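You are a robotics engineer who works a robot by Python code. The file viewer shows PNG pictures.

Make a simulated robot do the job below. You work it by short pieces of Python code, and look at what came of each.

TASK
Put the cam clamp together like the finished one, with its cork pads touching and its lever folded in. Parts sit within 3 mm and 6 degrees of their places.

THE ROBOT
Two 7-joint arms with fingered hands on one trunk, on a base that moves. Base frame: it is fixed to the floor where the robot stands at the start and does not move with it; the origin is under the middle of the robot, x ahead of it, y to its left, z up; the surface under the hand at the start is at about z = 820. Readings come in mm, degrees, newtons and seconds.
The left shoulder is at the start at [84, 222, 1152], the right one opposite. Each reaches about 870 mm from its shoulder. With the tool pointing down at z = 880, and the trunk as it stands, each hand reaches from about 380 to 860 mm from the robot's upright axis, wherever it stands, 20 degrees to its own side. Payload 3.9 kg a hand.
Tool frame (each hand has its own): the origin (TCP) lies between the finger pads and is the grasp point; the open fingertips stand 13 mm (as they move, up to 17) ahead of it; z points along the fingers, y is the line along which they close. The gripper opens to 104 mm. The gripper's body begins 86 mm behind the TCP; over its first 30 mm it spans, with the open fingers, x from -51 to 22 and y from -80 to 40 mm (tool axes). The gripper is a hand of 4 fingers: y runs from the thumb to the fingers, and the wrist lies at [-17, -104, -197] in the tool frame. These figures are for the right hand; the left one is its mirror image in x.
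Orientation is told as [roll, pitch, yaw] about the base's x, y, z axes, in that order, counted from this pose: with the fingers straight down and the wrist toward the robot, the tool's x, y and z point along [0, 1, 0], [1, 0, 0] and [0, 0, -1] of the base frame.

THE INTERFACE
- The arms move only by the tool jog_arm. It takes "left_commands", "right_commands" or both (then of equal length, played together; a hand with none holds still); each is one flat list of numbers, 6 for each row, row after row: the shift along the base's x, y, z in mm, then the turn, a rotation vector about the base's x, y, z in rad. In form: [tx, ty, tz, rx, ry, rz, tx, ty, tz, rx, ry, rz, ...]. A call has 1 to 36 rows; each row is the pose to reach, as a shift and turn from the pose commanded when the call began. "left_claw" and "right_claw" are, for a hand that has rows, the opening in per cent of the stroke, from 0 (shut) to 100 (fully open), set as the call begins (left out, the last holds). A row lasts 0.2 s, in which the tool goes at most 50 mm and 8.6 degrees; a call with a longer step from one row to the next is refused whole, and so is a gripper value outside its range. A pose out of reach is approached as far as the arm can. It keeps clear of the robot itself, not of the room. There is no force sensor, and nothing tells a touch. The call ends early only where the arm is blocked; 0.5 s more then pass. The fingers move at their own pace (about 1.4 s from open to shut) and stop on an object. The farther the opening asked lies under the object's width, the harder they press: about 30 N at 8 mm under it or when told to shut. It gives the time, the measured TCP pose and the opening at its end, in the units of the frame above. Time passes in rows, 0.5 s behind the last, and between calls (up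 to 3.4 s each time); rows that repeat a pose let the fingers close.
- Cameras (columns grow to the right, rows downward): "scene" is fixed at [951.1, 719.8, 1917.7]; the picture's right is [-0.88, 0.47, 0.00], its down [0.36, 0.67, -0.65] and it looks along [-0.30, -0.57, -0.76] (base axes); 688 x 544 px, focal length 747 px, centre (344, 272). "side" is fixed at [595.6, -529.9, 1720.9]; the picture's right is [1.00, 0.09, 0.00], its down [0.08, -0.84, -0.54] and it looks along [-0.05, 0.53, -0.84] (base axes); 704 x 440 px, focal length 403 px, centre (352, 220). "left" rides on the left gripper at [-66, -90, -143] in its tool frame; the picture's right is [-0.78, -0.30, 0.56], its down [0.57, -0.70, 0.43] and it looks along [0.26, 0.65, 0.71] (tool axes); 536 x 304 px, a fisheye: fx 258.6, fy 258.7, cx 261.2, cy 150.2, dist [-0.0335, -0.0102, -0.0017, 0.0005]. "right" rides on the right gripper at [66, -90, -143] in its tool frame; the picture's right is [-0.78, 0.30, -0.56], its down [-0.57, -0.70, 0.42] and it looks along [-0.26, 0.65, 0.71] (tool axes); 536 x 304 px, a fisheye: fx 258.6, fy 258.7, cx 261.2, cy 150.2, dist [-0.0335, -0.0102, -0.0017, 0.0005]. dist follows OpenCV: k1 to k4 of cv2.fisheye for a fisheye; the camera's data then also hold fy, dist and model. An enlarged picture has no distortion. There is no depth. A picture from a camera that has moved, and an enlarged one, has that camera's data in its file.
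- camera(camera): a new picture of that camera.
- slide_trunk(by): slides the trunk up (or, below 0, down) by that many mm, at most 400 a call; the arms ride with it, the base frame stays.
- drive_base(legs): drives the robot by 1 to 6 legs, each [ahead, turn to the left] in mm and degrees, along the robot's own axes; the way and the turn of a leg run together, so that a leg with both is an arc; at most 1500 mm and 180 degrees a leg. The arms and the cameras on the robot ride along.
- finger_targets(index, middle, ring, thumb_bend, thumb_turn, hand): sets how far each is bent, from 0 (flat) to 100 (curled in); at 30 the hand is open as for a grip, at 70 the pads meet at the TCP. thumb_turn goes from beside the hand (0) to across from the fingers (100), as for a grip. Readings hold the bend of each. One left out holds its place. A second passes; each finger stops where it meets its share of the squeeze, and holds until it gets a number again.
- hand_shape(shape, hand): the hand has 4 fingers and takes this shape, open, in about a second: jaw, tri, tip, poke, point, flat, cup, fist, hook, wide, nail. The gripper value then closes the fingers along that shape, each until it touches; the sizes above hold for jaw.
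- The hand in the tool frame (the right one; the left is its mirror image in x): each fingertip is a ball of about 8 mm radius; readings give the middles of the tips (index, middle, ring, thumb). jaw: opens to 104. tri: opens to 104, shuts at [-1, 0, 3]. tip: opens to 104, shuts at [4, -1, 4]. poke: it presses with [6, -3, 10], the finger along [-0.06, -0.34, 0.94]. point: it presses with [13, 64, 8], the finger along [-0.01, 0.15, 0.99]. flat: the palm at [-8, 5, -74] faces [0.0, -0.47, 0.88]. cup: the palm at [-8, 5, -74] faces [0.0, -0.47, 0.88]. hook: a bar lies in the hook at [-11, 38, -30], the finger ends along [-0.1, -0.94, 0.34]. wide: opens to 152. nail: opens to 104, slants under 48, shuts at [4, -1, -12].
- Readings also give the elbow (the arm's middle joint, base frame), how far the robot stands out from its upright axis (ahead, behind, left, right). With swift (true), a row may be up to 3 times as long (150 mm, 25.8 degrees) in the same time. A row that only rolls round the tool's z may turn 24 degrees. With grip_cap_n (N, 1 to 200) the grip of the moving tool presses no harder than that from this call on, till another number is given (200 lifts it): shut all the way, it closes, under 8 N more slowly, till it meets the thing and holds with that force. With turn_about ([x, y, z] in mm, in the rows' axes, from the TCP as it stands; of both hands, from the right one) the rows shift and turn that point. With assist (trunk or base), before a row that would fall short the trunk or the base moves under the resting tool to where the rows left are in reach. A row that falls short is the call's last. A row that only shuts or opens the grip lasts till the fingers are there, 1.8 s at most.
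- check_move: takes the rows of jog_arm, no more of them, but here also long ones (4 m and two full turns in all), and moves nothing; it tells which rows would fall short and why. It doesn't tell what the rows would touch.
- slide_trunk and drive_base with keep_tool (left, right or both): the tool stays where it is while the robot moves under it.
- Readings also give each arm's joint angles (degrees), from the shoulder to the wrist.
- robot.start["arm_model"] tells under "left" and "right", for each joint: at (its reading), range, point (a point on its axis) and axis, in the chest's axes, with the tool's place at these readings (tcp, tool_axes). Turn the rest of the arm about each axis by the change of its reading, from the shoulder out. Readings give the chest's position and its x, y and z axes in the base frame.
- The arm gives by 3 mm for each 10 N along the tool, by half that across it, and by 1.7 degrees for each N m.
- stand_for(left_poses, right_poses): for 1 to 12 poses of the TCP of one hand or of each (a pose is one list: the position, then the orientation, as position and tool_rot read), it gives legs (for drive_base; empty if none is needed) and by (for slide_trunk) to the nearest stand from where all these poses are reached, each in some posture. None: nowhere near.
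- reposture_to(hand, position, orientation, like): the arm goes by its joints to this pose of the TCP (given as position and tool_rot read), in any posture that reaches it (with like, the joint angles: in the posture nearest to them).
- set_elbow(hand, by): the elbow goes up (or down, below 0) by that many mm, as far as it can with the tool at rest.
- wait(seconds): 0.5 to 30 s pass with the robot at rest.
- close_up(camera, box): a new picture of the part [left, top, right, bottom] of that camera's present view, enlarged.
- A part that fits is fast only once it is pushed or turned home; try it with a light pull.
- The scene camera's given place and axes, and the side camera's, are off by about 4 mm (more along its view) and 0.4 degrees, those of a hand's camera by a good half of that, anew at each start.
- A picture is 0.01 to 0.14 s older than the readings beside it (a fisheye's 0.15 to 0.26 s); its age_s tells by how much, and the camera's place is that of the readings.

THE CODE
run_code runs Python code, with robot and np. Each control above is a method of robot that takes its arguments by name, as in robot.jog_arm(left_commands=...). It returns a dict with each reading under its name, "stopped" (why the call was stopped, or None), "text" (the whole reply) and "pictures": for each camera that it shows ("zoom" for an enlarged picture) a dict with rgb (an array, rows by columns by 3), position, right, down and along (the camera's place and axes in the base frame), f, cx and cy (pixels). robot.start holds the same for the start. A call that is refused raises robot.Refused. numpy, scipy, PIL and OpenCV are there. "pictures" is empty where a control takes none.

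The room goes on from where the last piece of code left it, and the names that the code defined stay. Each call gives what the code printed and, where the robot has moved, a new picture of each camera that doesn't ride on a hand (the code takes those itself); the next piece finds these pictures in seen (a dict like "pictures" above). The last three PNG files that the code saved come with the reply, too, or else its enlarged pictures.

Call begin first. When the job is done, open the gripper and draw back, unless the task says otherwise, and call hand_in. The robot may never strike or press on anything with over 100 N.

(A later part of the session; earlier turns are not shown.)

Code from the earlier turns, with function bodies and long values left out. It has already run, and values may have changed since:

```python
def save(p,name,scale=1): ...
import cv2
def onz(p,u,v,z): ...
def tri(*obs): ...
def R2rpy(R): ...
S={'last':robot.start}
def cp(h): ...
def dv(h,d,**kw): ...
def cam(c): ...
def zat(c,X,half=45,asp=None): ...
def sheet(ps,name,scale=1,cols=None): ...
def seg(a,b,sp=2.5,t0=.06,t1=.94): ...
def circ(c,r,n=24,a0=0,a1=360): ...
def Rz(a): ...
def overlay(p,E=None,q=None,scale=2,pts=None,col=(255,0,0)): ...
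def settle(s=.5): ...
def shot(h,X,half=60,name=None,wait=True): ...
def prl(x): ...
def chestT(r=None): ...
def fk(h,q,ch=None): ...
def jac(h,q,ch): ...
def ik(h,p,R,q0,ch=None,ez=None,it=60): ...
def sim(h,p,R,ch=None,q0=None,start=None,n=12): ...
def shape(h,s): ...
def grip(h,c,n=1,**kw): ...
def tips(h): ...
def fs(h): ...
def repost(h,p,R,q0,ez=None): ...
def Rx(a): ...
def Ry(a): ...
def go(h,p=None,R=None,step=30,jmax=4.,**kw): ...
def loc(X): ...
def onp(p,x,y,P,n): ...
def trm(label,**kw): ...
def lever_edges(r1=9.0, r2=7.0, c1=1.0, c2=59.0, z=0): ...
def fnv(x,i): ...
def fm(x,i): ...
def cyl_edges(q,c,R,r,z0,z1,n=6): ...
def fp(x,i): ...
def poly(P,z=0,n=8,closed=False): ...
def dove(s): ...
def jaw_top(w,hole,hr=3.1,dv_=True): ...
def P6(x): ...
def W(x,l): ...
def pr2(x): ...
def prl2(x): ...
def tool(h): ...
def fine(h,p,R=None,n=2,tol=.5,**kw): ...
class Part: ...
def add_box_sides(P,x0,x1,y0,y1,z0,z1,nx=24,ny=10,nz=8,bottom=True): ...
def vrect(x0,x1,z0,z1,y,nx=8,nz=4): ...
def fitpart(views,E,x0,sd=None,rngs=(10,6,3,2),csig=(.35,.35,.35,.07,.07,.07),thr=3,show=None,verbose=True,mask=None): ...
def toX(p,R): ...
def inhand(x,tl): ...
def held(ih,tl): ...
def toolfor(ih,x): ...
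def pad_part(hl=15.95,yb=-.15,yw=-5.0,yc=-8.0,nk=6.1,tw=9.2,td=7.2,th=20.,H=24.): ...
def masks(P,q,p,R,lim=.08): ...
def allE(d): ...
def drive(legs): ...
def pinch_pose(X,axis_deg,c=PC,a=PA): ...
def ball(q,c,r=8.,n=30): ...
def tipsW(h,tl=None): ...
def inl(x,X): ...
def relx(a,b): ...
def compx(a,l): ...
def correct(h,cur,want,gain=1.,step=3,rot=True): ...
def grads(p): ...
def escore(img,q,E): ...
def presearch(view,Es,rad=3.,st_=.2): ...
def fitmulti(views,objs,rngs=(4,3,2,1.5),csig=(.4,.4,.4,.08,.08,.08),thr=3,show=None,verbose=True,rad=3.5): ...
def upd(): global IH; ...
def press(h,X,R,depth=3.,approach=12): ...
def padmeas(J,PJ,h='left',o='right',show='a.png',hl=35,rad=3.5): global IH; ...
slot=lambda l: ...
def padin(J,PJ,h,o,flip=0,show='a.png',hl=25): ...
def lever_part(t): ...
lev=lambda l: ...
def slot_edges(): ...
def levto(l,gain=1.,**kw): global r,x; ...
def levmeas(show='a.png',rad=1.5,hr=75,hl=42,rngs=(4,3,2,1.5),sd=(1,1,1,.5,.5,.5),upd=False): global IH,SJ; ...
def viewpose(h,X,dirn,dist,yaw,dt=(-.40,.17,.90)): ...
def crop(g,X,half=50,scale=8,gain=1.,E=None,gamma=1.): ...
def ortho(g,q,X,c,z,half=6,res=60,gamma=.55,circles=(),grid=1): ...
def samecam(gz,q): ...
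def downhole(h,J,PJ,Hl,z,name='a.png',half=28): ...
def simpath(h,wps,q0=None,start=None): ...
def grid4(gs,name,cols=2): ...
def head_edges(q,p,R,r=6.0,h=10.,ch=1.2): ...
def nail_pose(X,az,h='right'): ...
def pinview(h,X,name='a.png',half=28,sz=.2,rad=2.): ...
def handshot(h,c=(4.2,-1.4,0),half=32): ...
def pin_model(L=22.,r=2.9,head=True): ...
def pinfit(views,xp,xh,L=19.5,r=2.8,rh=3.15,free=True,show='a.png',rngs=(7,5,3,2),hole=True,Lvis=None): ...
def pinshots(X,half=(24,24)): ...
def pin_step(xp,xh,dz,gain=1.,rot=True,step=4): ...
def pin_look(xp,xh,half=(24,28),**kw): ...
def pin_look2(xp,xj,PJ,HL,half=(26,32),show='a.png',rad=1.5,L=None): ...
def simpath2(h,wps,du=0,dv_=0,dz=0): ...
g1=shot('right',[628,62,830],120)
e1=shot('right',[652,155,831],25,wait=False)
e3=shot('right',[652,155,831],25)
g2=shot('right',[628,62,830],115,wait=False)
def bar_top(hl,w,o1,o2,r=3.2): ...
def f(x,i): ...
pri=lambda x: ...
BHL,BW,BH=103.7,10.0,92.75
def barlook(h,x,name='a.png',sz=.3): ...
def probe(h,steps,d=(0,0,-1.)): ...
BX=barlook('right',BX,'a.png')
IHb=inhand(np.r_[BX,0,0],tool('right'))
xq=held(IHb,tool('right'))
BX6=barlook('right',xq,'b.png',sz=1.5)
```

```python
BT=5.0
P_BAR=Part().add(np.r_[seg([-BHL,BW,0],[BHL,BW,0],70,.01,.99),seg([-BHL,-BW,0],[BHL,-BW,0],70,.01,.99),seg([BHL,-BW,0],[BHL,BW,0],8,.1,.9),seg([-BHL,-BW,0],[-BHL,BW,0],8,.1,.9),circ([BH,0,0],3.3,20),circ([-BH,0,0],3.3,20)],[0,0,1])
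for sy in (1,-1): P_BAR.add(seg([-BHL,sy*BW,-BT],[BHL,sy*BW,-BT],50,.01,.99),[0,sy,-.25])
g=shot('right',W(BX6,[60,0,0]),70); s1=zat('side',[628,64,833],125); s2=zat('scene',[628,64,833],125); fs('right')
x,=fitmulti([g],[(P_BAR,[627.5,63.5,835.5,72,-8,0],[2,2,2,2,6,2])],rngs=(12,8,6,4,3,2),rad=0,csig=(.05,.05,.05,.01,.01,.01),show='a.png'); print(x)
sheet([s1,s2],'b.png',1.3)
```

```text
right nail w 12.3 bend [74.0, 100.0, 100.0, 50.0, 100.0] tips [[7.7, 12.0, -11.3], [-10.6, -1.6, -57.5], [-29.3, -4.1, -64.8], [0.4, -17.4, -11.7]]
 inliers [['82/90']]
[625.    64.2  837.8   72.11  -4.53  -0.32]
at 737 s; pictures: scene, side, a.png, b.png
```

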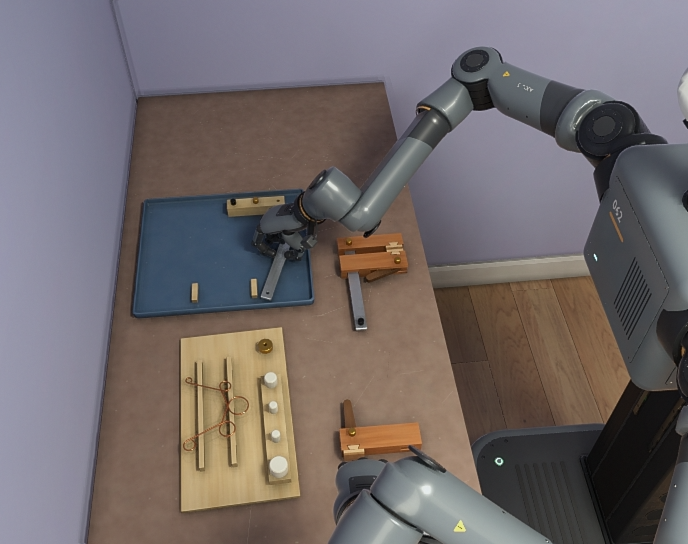

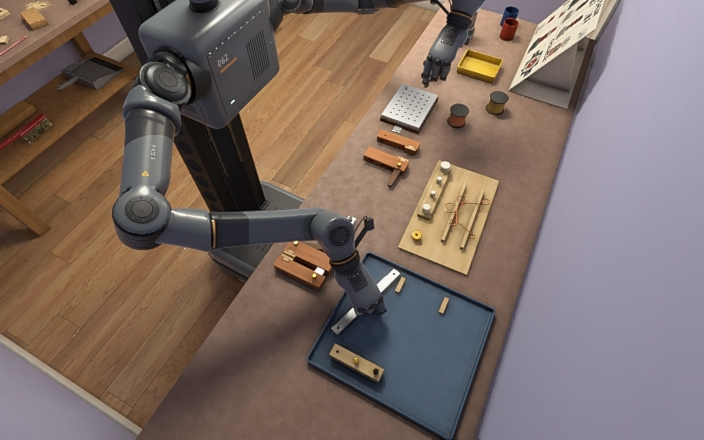

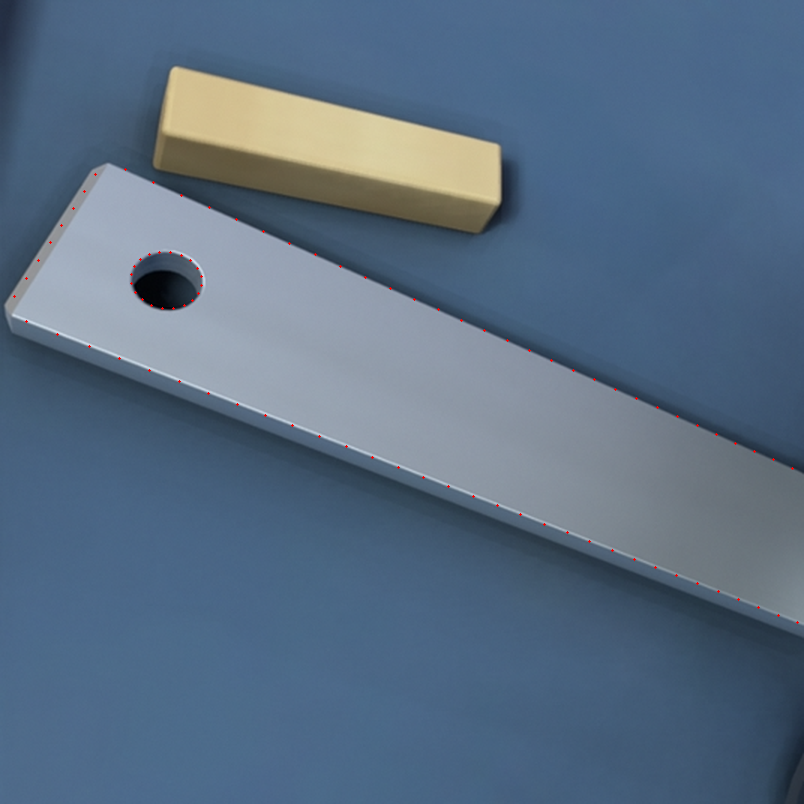

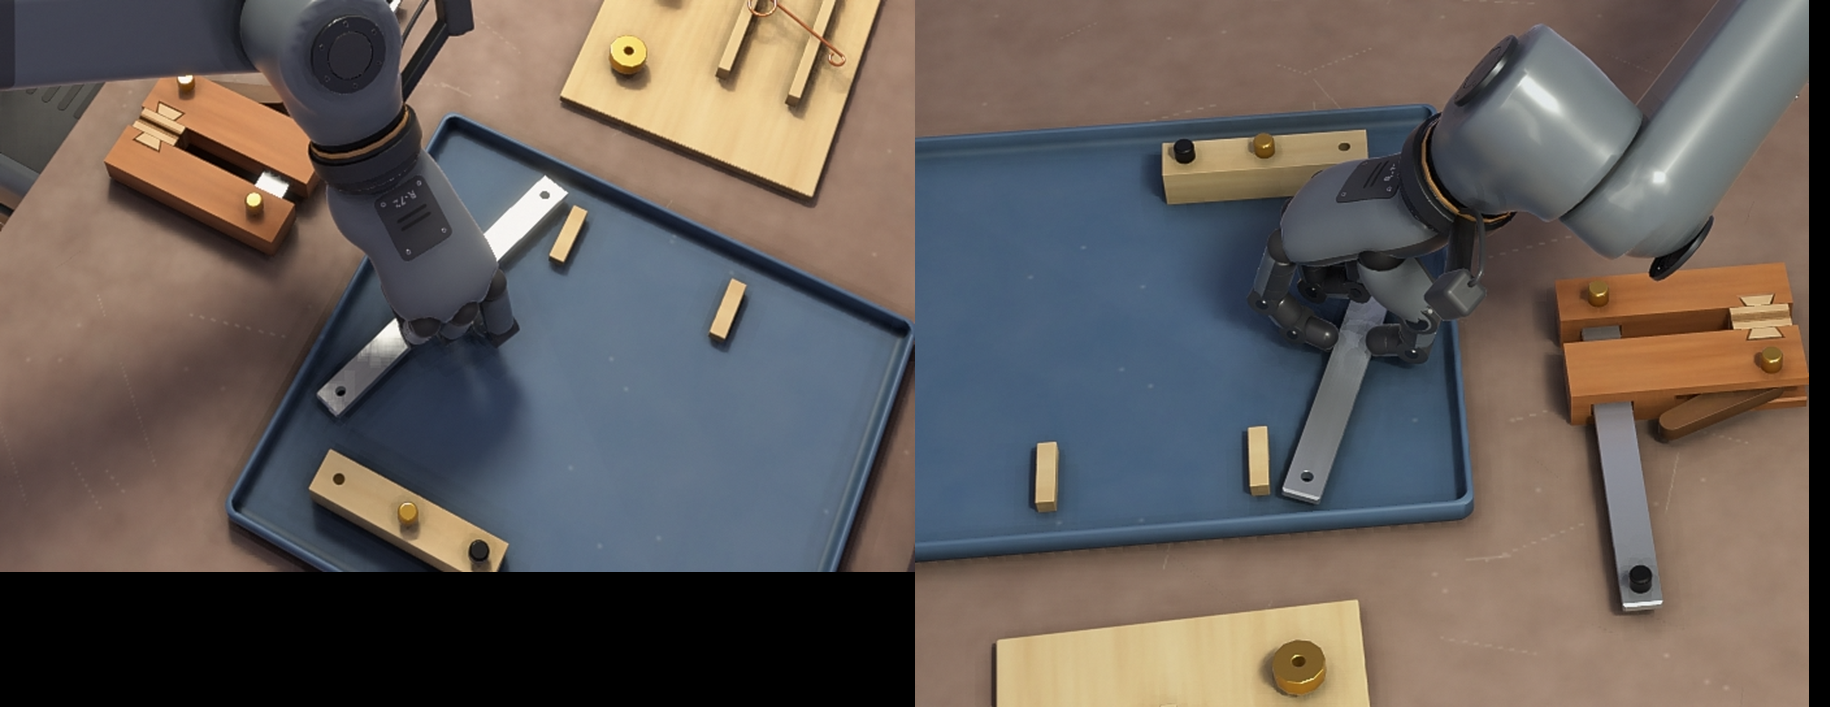

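```python
print(tri((e1,426,31),(e3,345,16))); print(tri((e1,401,85),(e3,330,84)))
k=1/1.5
for z in (833.6,834.6):
    print([onz(g1,x*k,y*k,z).round(1) for x,y in ((358,229),(351,247),(457,242),(453,259),(440,38),(434,52),(515,61),(509,74))])
print(tri((g1,358*k,229*k),(g2,137,111)),tri((g1,457*k,242*k),(g2,208,127)))
Rb=cp('right')[1]
simpath('right',[((628,59,845),Rb),((730,75,845),Rb),((730,100,845),Rz(54)@Rb),((735,130,845),Rz(108)@Rb),((735,134,835),[0,0,90]),((735,134,920),[0,0,90]),((640,250,920),[0,0,45]),((446,345,900),[0,0,0]),((446,345,836),[0,0,0]),((446,425,836),[0,0,0])])
```

```text
(array([685.85, 154.48, 832.53]), [0.23610523379651704, 0.23610523379641132])
(array([676.36, 154.69, 832.49]), [0.42656554051061785, 0.42656554051069195])
[array([685.3, 154.8, 833.6]), array([677.3, 154.6, 833.6]), array([686.8, 115. , 833.6]), array([678.7, 114.5, 833.6]), array([795.1, 154.1, 833.6]), array([785.2, 154.1, 833.6]), array([796.4, 114.2, 833.6]), array([786.5, 115.2, 833.6])]
[array([685.1, 154.7, 834.6]), array([677.1, 154.5, 834.6]), array([686.5, 115.1, 834.6]), array([678.5, 114.6, 834.6]), array([794.5, 154. , 834.6]), array([784.6, 154. , 834.6]), array([795.8, 114.2, 834.6]), array([785.9, 115.2, 834.6])]
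(array([686.89, 155.31, 827.7 ]), [0.05548950077582522, 0.0554895007760042]) (array([686.  , 114.69, 834.13]), [0.7403873780310898, 0.7403873780309178])
(628, 59, 845) [  0.     0.   -29.72] q [ 54.  72. -71. 106.  40. -67.  89.] min|q6| 65.0 err 0.0 elb [ 239.  -87. 1115.]
(730, 75, 845) [  0.     0.   -29.72] q [ 63.  53. -73.  77.  45. -63.  79.] min|q6| 63.0 err 0.0 elb [ 310.  -20. 1096.]
(730, 100, 845) [ 0.    0.   24.28] q [ 64.  57. -71.  73.  83. -41.   5.] min|q6| 41.0 err 0.0 elb [ 304.  -31. 1112.]
(735, 130, 845) [ 0.    0.   78.28] q [ 74.  26. -37.  17.  91. -81. -83.] min|q6| 41.0 err 21.3 elb [ 371.  108. 1112.]
(735, 134, 835) [0, 0, 90] q [ 74.  25. -38.  17.  91. -86. -92.] min|q6| 81.0 err 40.3 elb [ 371.  113. 1110.]
(735, 134, 920) [0, 0, 90] q [ 81.  28. -37.  17.  91. -93. -88.] min|q6| 86.0 err 39.2 elb [ 375.  111. 1148.]
(640, 250, 920) [0, 0, 45] q [ 170.  -23.   -6.    2.  164. -115. -172.] min|q6| 87.0 err 1207.4 elb [  87.  412. 1338.]
(446, 345, 900) [0, 0, 0] q [ 170.  -23.   -2.    2.  164. -115. -172.] min|q6| 115.0 err 1056.1 elb [  87.  411. 1339.]
(446, 345, 836) [0, 0, 0] q [ 170.  -14.    3.    2.  164. -115. -172.] min|q6| 115.0 err 965.4 elb [  91.  382. 1377.]
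(446, 425, 836) [0, 0, 0] q [ 170.  -23.  -34.    2.  164. -115. -172.] min|q6| 115.0 err 952.9 elb [  90.  419. 1326.]
at 737 s; pictures: none, as the robot has not moved
```

```python
k=1/1.5
print(tri((g1,128*k,566*k),(g2,37,343)))
for z in (836,838):
    print([onz(g1,x*k,y*k,z).round(1) for x,y in ((128,566),(400,549),(800,512),(260,282),(398,10))])
r1=shot('right',[640,176,838],40); save(cam('right'),'b.png',1.5)
sheet([overlay(r1,None,r1,1.3,pts=[[640,176,838],[660,176,838],[620,176,838]]),overlay(g1,None,g1,1.3,pts=[[582,176,838],[582,36,838],[680,176,838]])],'a.png')
```

```text
(array([573.62, 176.64, 831.98]), [0.07618078371369291, 0.0761807837135886])
[array([574.2, 176. , 836. ]), array([572.5, 102.7, 836. ]), array([573.3, -88.5, 836. ]), array([658.7, 178. , 836. ]), array([802.2, 176.9, 836. ])]
[array([574.5, 175.6, 838. ]), array([572.8, 102.9, 838. ]), array([573.6, -86.9, 838. ]), array([658.4, 177.7, 838. ]), array([800.8, 176.5, 838. ])]
at 738 s; pictures: scene, side, b.png, a.png
```

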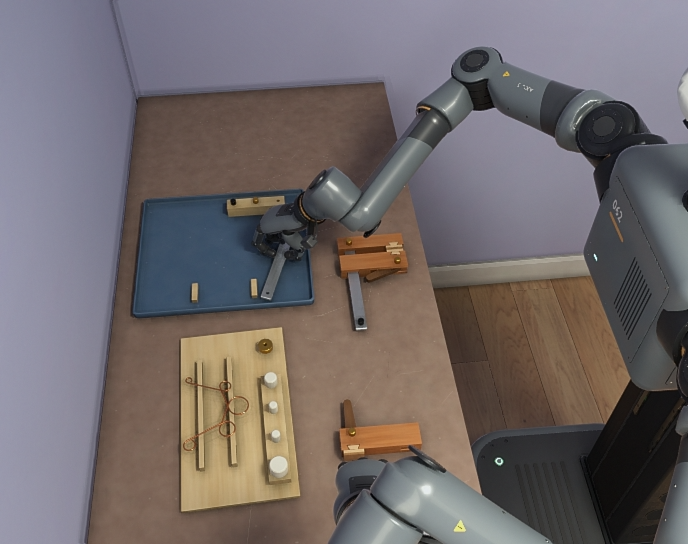

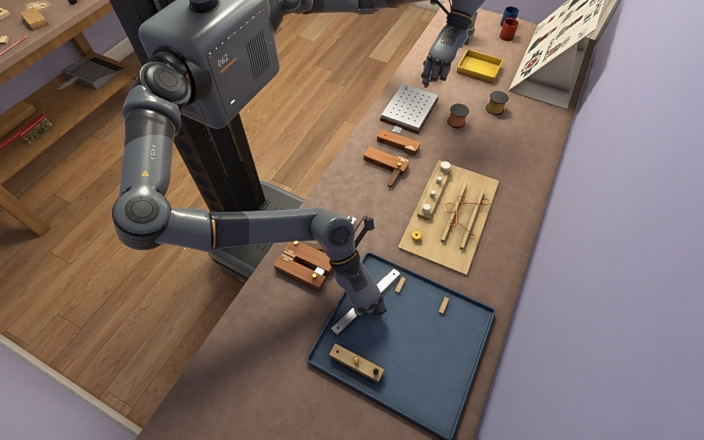

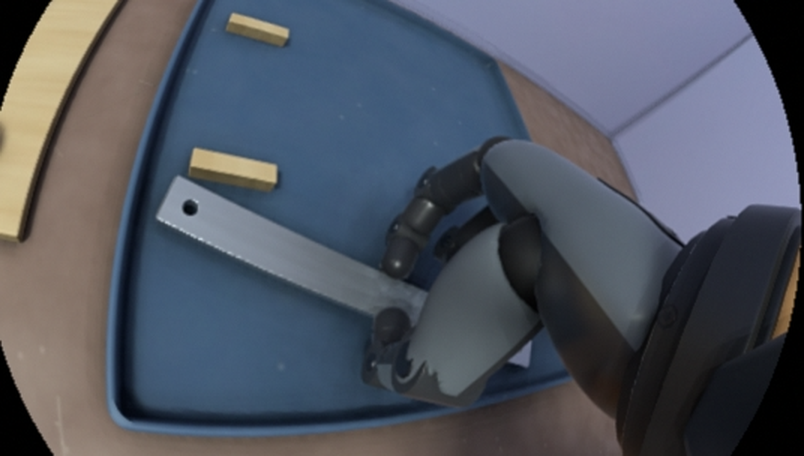

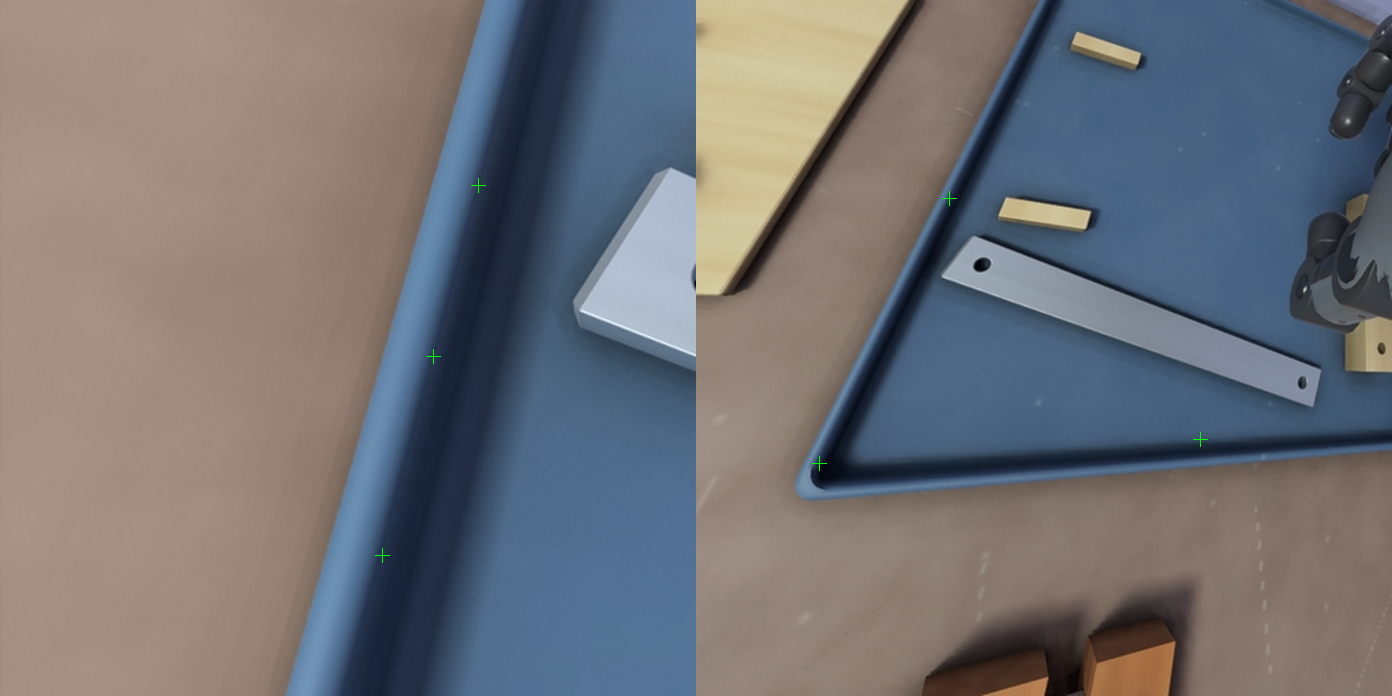

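```python
BX6=np.array([625.8,63.9,837.3,72.1,-4.5,-.3]); IHb=inhand(BX6,tool('right'))
dv('right',[0,0,16],step=2); settle(); fs('right')
def barlook6(x,name='a.png',sd=(2,2,1.5,2,4,2)):
    g=shot('right',W(x,[58,0,0]),72)
    x,=fitmulti([g],[(P_BAR,x,sd)],rngs=(10,7,5,3,2),rad=0,csig=(.05,.05,.05,.01,.01,.01),show=name); print('bar',x); return x
BX6=barlook6(held(IHb,tool('right'))); IHb=inhand(BX6,tool('right'))
```

```text
right pos [626.94  58.36 842.5 ] rot [ -0.1  -0.1 -29.6] w 12.3 | cmd [628.26  58.7  842.47] [  0.     0.   -29.72] | J [ 53  72 -71 106  39 -67  90] elb [ 237.  -88. 1113.] | stop None t 739.6
right nail w 12.3 bend [74.0, 100.0, 100.0, 50.0, 100.0] tips [[7.7, 12.0, -11.3], [-10.6, -1.6, -57.5], [-29.3, -4.1, -64.8], [0.7, -18.2, -12.6]]
 inliers [['106/116']]
bar [625.45  65.8  853.48  70.64  -4.49   0.32]
at 741 s; pictures: scene, side, a.png
```

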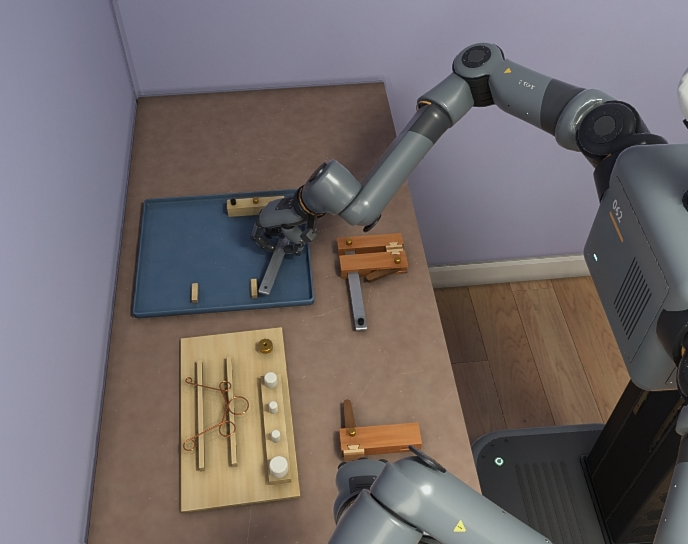

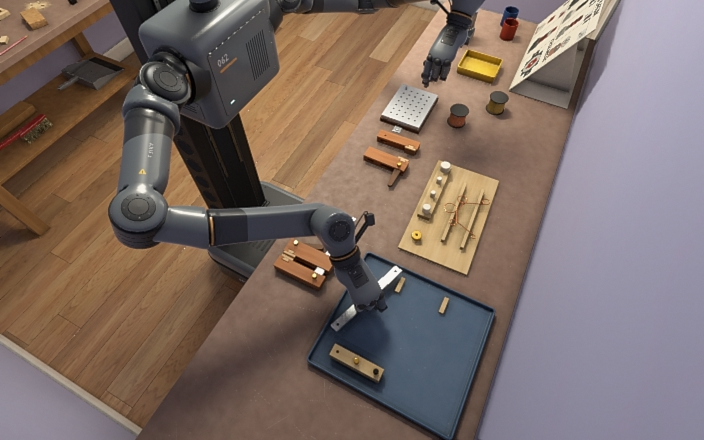

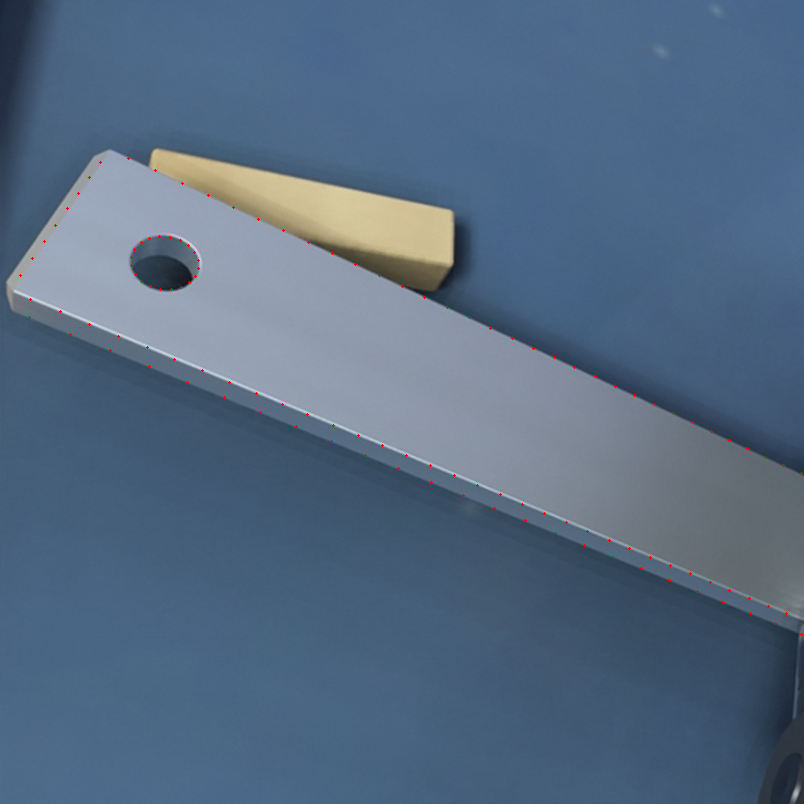

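```python
p,R=toolfor(IHb,[616,116.5,852,56,-2,0]); off=cp('right')[0]-tool('right')[0]; print(p,R2rpy(R))
go('right',p+off,R,step=6); settle(); fs('right')
BX6=barlook6(held(IHb,tool('right'))); IHb=inhand(BX6,tool('right'))
```

```text
[614.92 109.81 840.86] [ -0.2    2.41 -44.26]
right pos [616.25 109.75 843.1 ] rot [ -0.5   2.5 -44.2] w 12.0 | cmd [616.65 109.68 840.82] [ -0.2    2.41 -44.26] | J [ 55  62 -70 105  41 -84 104] elb [ 270.  -60. 1094.] | stop None t 742.8
right nail w 12.0 bend [74.0, 100.0, 100.0, 50.0, 100.0] tips [[7.7, 12.0, -11.3], [-10.6, -1.6, -57.5], [-29.3, -4.1, -64.8], [1.8, -17.6, -12.2]]
 inliers [['108/122']]
bar [621.69 115.44 843.65  55.46 -22.53   1.26]
at 744 s; pictures: scene, side, a.png
```

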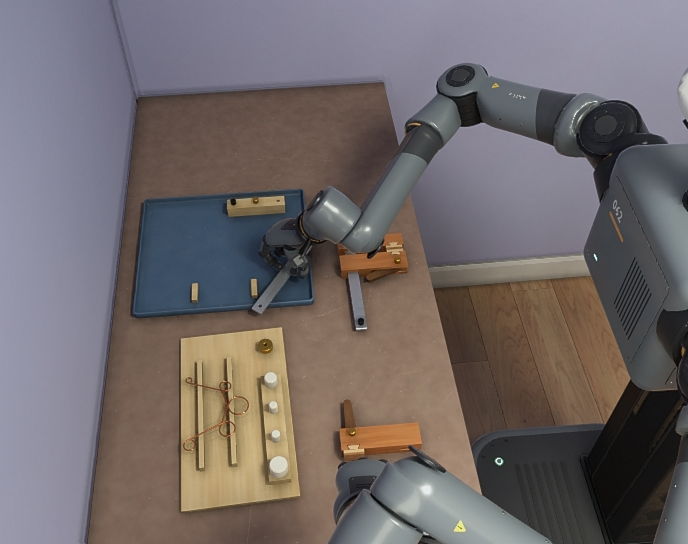

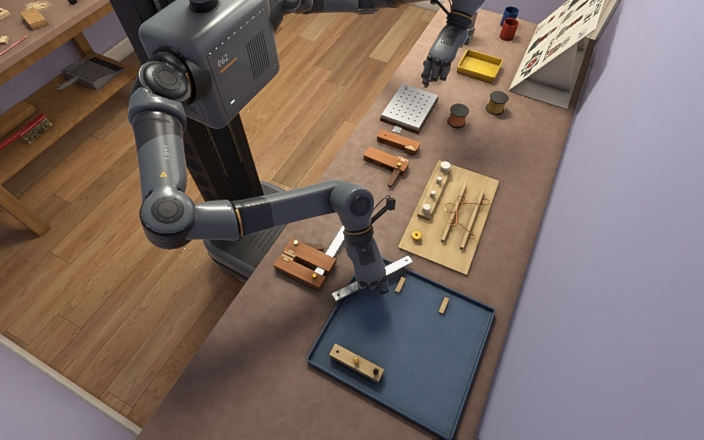

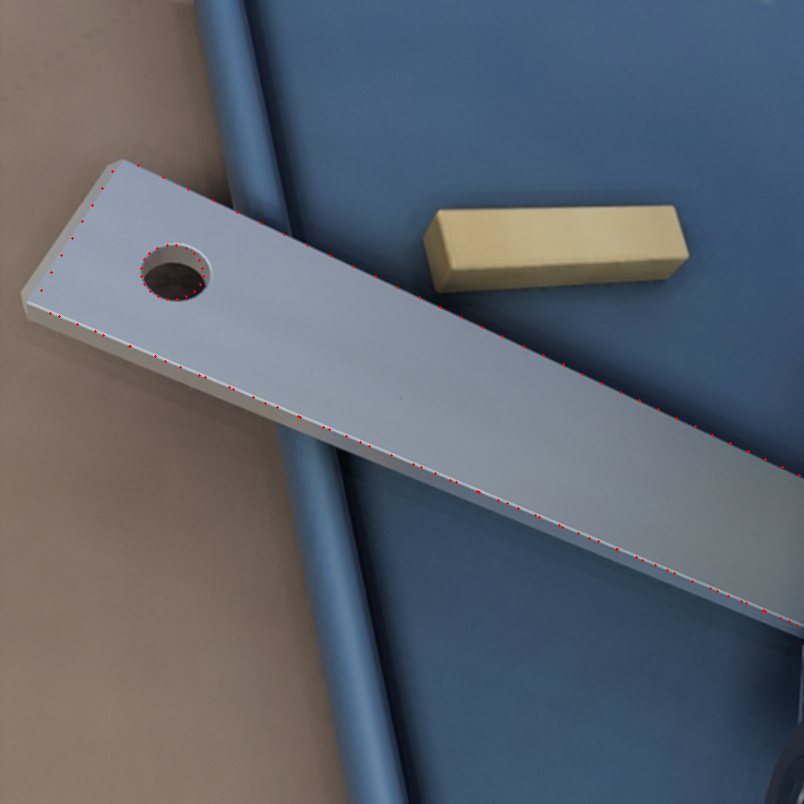

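```python
BX6=barlook6([616.5,116.5,853,55,-2,0],sd=(1,1,.5,2,.7,1)); IHb=inhand(BX6,tool('right'))
dv('right',[0,0,-8],step=2); settle(); BX6=barlook6(held(IHb,tool('right')),sd=(1,1,.5,2,.7,1))
probe('right',4)
BX6=barlook6(held(IHb,tool('right')),sd=(1,1,1,2,.7,1))
```

```text
inliers [['108/116']]
bar [617.24 116.44 852.83  55.65  -4.96   0.86]
right pos [615.27 109.24 835.3 ] rot [ -0.5   2.5 -44.1] w 12.1 | cmd [616.65 109.68 832.82] [ -0.2    2.41 -44.26] | J [ 55  62 -70 105  40 -83 104] elb [ 272.  -59. 1092.] | stop None t 745.3
 inliers [['87/92']]
bar [615.76 116.11 845.7   55.5   -5.18   0.66]
cmd z 831.8 tool [615.2  110.1  834.38] [ -0.32   2.51 -44.26] tips [  7.7  12.  -11.3] [  1.9 -18.2 -12.6]
cmd z 830.8 tool [615.31 110.19 833.97] [ -0.3   2.5 -44.2] tips [  7.7  12.  -11.3] [  1.9 -18.2 -12.6]
cmd z 829.8 tool [615.88 109.61 834.31] [ -0.3    2.52 -44.15] tips [  7.7  12.  -11.3] [  1.9 -18.2 -12.6]
cmd z 828.8 tool [616.4  110.01 834.46] [ -0.05   2.44 -44.16] tips [  7.7  12.  -11.3] [  1.9 -18.2 -12.6]
 inliers [['87/92']]
bar [619.32 115.82 842.14  55.58  -2.11   0.79]
at 751 s; pictures: scene, side, a.png
```

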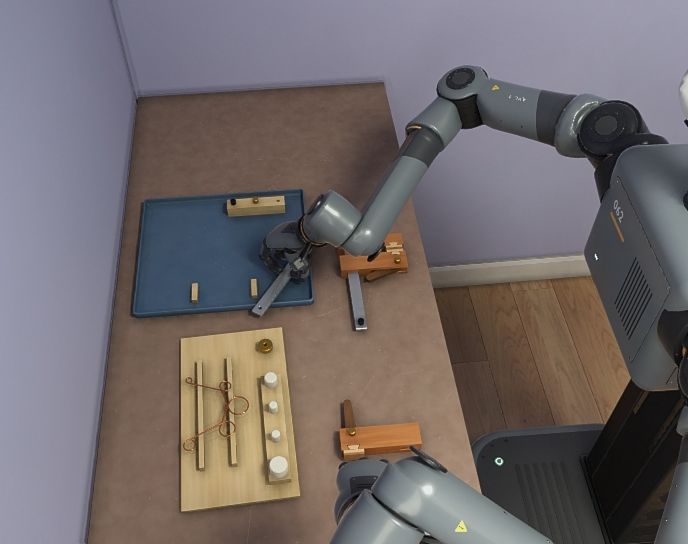

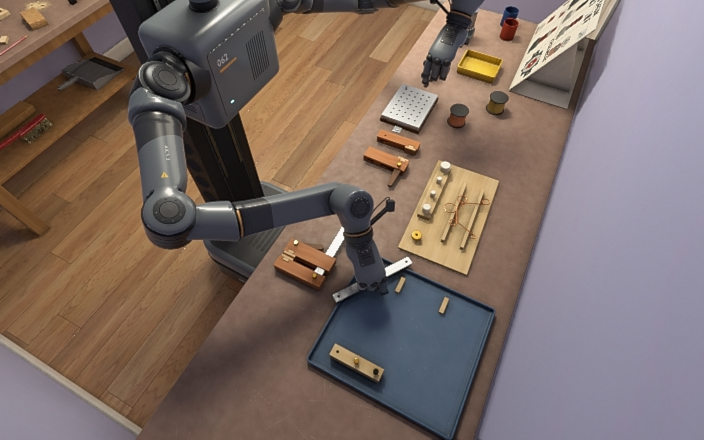

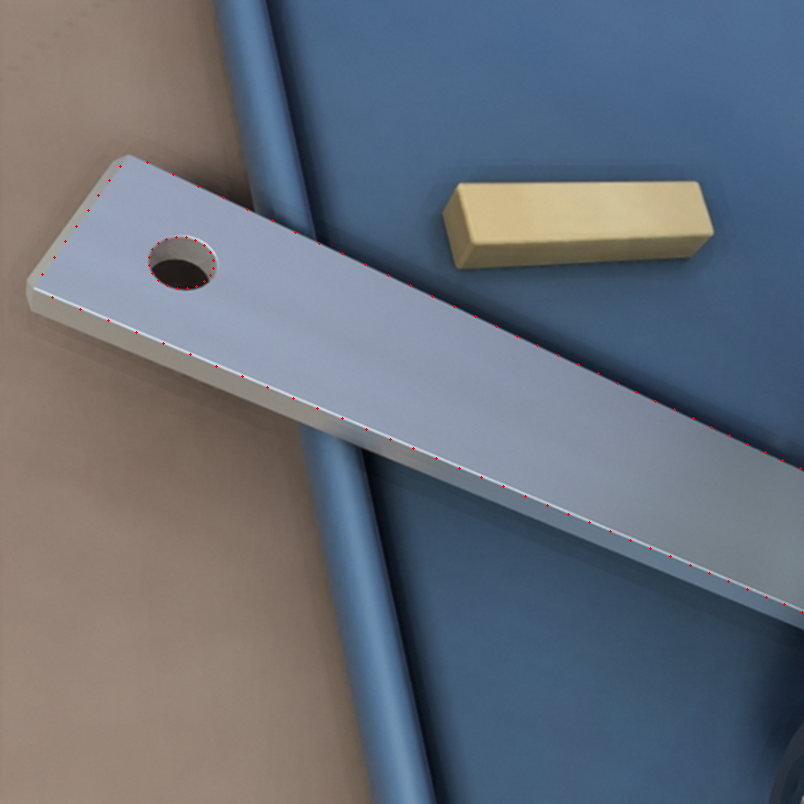

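```python
dv('right',[0,0,2.5],step=1,quiet=True); grip('right',34,n=4,grip_cap_n=8); fs('right'); dv('right',[0,0,30],step=6); dv('right',[0,0,30],step=15)
bv=[shot('right',[650,165,844],60)]
go('right',(680,60,930),[0,0,-35]); bv.append(shot('right',[617,116,844],115)); shape('right','tri'); fs('right')
go('right',(610,100,930),[0,0,-35]); bv.append(shot('right',[650,165,844],60))
BX,=fitmulti(bv,[(P_BAR,[617.5,116,844,55.6,0,0],[2,2,2,1,.5,.5])],rngs=(10,7,5,3,2),rad=2,show='a.png'); print(BX)
```

```text
right nail w 35.6 bend [68.0, 93.0, 95.0, 48.0, 100.0] tips [[8.8, 24.8, -11.9], [-10.8, -2.6, -46.3], [-29.4, -7.1, -53.9], [0.0, -26.5, -13.0]]
right pos [614.42 110.51 862.8 ] rot [ -0.1   2.5 -44.1] w 35.6 | cmd [616.65 109.68 861.32] [ -0.2    2.41 -44.26] | J [ 57  64 -69 108  44 -85 103] elb [ 269.  -61. 1105.] | stop None t 754.6
right pos [615.88 109.59 894.  ] rot [ -0.1   2.5 -44.1] w 35.6 | cmd [616.65 109.68 891.32] [ -0.2    2.41 -44.26] | J [ 59  65 -67 109  46 -88 101] elb [ 271.  -66. 1116.] | stop None t 755.5
right pos [678.09  60.42 931.1 ] rot [  0.3   0.1 -35.2] w 35.7 | cmd [680.  60. 930.] [  0.   0. -35.] | J [ 63  66 -66  96  49 -77  84] elb [ 275.  -65. 1133.] | stop None t 757.5
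right tri w 94.0 bend [31.0, 33.0, 95.0, 35.0, 98.0] tips [[11.9, 57.6, 2.5], [-11.0, 55.2, 5.3], [-29.4, -7.1, -53.9], [-0.5, -58.6, 1.6]]
right pos [609.53  97.91 928.6 ] rot [  0.3   0.  -35.2] w 96.5 | cmd [610. 100. 930.] [  0.   0. -35.] | J [ 60  73 -65 115  47 -83  94] elb [ 247.  -84. 1140.] | stop None t 760.8
 inliers [['93/94'], ['189/196'], ['95/102']]
[617.87 115.71 843.35  55.95  -0.17   0.14]
at 762 s; pictures: scene, side, a.png
```

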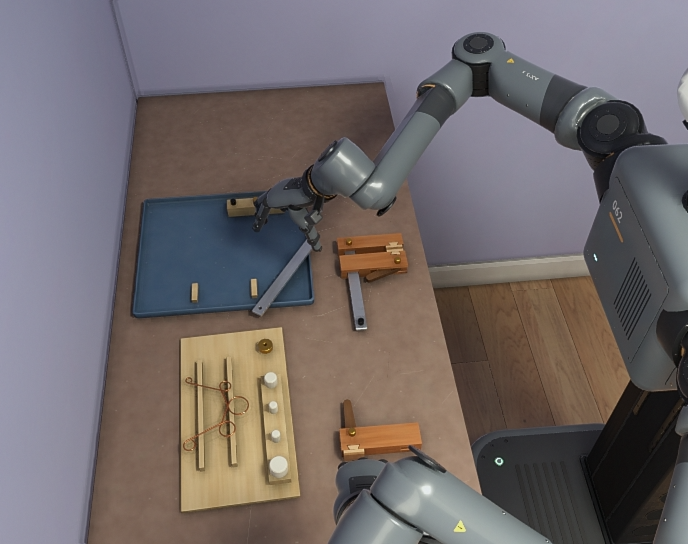

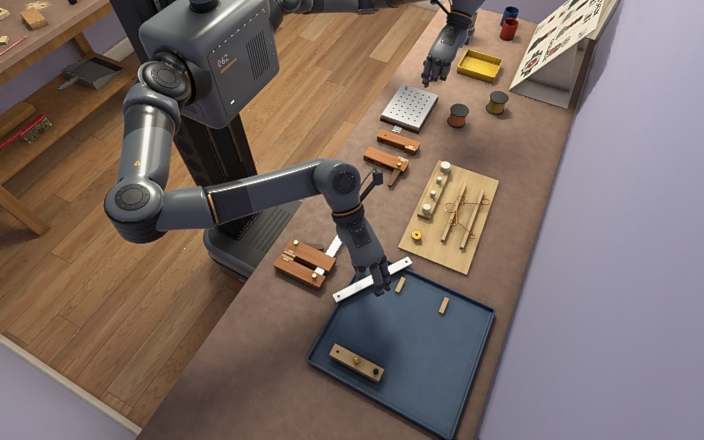

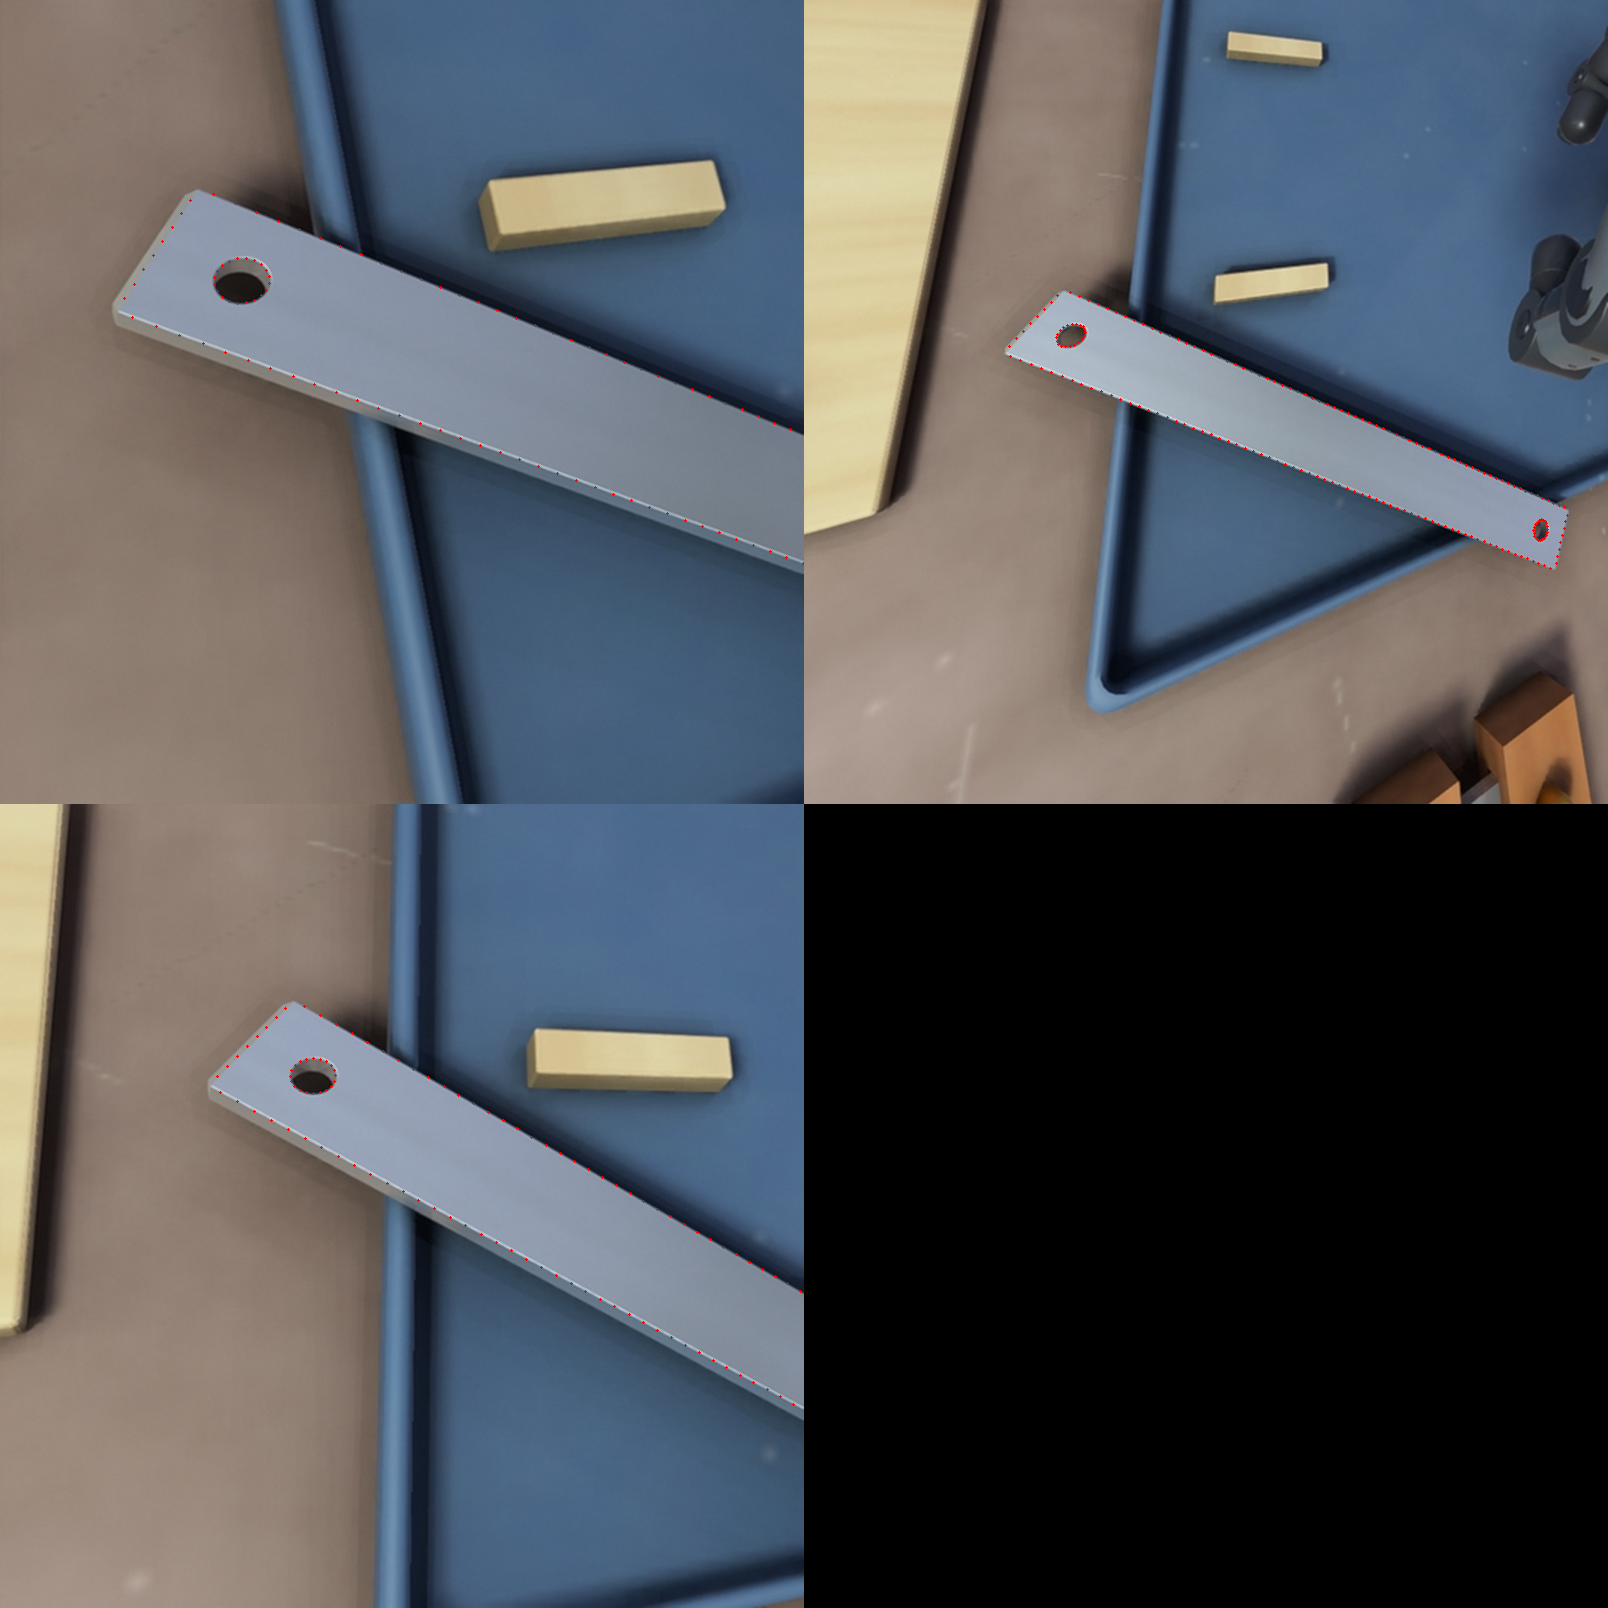

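```python
T=[]
for c in (30,22,18,14,22,17,13,20,15):
    grip('right',c,n=3,grip_cap_n=20); t=tips('right'); T.append(t[[0,1,3]]); print(S['last']['right_grip_width'],t[[0,1,3]].round(1).tolist())
T=np.array(T)[1:]; print(T.mean(0),T.std(0))
grip('right',34,n=3)
```

```text
32.0 [[8.0, 24.1, 3.6], [-10.8, 24.7, 4.0], [0.0, -24.4, 3.0]]
22.2 [[8.4, 19.3, 3.1], [-11.7, 18.8, 4.1], [-0.3, -19.8, 2.9]]
19.2 [[8.1, 18.2, 4.3], [-11.3, 16.8, 4.1], [0.2, -17.6, 2.9]]
14.2 [[7.7, 15.5, 4.1], [-10.9, 14.6, 4.4], [-0.5, -15.2, 3.2]]
22.6 [[8.1, 18.5, 4.3], [-10.6, 19.0, 4.2], [0.0, -20.2, 3.0]]
16.1 [[7.6, 16.7, 3.7], [-11.3, 16.3, 3.9], [-0.6, -16.5, 2.9]]
12.5 [[7.9, 14.0, 4.1], [-11.0, 14.5, 4.2], [0.1, -14.0, 3.4]]
19.9 [[8.1, 17.8, 2.9], [-11.2, 17.6, 3.9], [-0.8, -18.2, 2.7]]
15.1 [[7.6, 15.9, 4.1], [-11.5, 14.9, 3.7], [-0.3, -14.3, 2.8]]
[[  7.94  16.99   3.83]
 [-11.19  16.56   4.06]
 [ -0.27 -16.98   2.98]] [[0.27 1.66 0.51]
 [0.33 1.7  0.21]
 [0.33 2.23 0.21]]
at 775 s; pictures: scene, side
```

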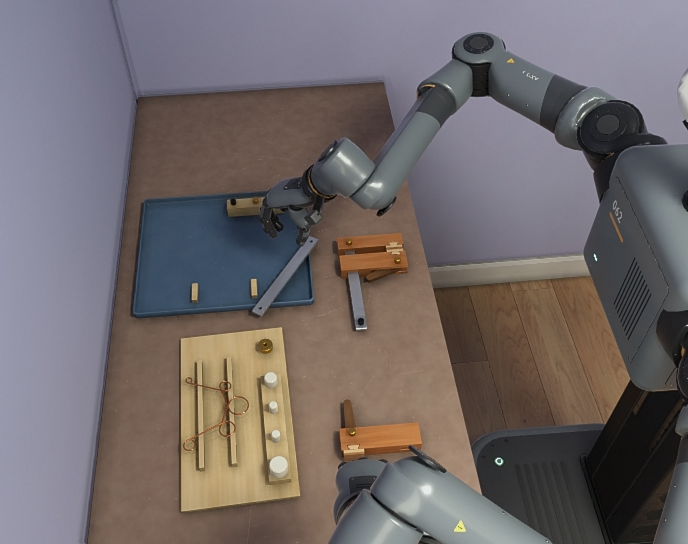

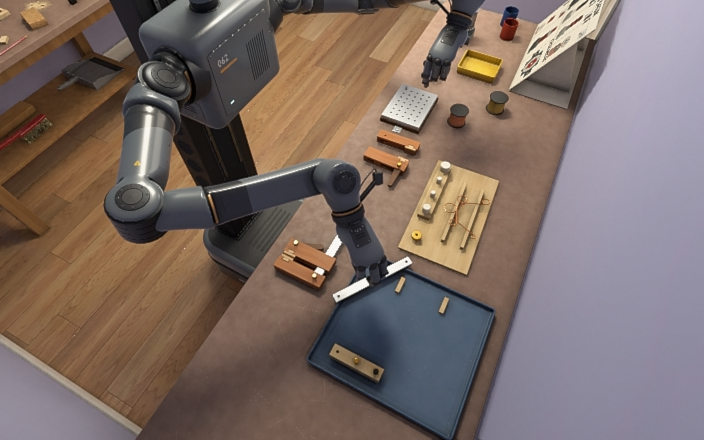

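```python
TC=np.array([-.5,0,3.5]); 
def tri_pose(X,az):
    d=np.array([0,34,.95]); d/=np.linalg.norm(d); z=np.array([0,0,1.]); z=z-d*(z@d); z/=np.linalg.norm(z); Mt=np.c_[d,z,np.cross(d,z)]
    dw=np.array([np.cos(np.radians(az)),np.sin(np.radians(az)),0]); zw=np.array([0,0,-1.]); R=np.c_[dw,zw,np.cross(dw,zw)]@Mt.T
    return np.array(X)-R@TC,R
pg,Rg=tri_pose(W(BX,[-8,0,-2.65]),BX[3]-90); print(pg,R2rpy(Rg))
go('right',pg+[0,0,45],Rg,step=15); fine('right',pg+[0,0,14],Rg,step=8)
def barlook7(x,name='a.png',sd=(2,2,.3,1,.1,.1),c=TC):
    g=shot('right',W(x,[52,0,0]),72); g_=shot('right',W(x,[-5,0,0]),30,wait=False)
    x,=fitmulti([g],[(P_BAR,x,sd)],rngs=(8,6,4,3,2),rad=0,csig=(.05,.05,.05,.01,.01,.01)); sheet([S['ov'][0],cv2.resize(np.asarray(g_['rgb']).astype(np.uint8),None,fx=1.5,fy=1.5)],name)
    p,R=g['tool']; print('bar',x,'grasp centre in bar',inl(x,p+R@c),'tips',[inl(x,t).round(1).tolist() for t in tipsW('right',g['tool'])[[0,1,3]]]); return x
BX1=barlook7(BX)
```

```text
[613.59 109.54 844.22] [ -0.    -1.6  -34.05]
right pos [613.49 108.83 890.6 ] rot [ -0.1  -1.6 -34.1] w 35.4 | cmd [613.59 109.54 889.22] [ -0.    -1.6  -34.05] | J [ 57  69 -68 114  40 -81  96] elb [ 253.  -79. 1119.] | stop None t 776.1
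right at [612.99 109.46 857.9 ] [ -0.04  -1.59 -34.09] want [613.59 109.54 858.22]
 inliers [['100/134']]
bar [617.18 115.74 843.3   55.83  -0.12   0.17] grasp centre in bar [-8.21 -0.23 11.03] tips [[0.9, -26.6, 10.7], [-18.7, -26.8, 11.2], [-7.0, 26.3, 10.9]]
at 778 s; pictures: scene, side, a.png
```

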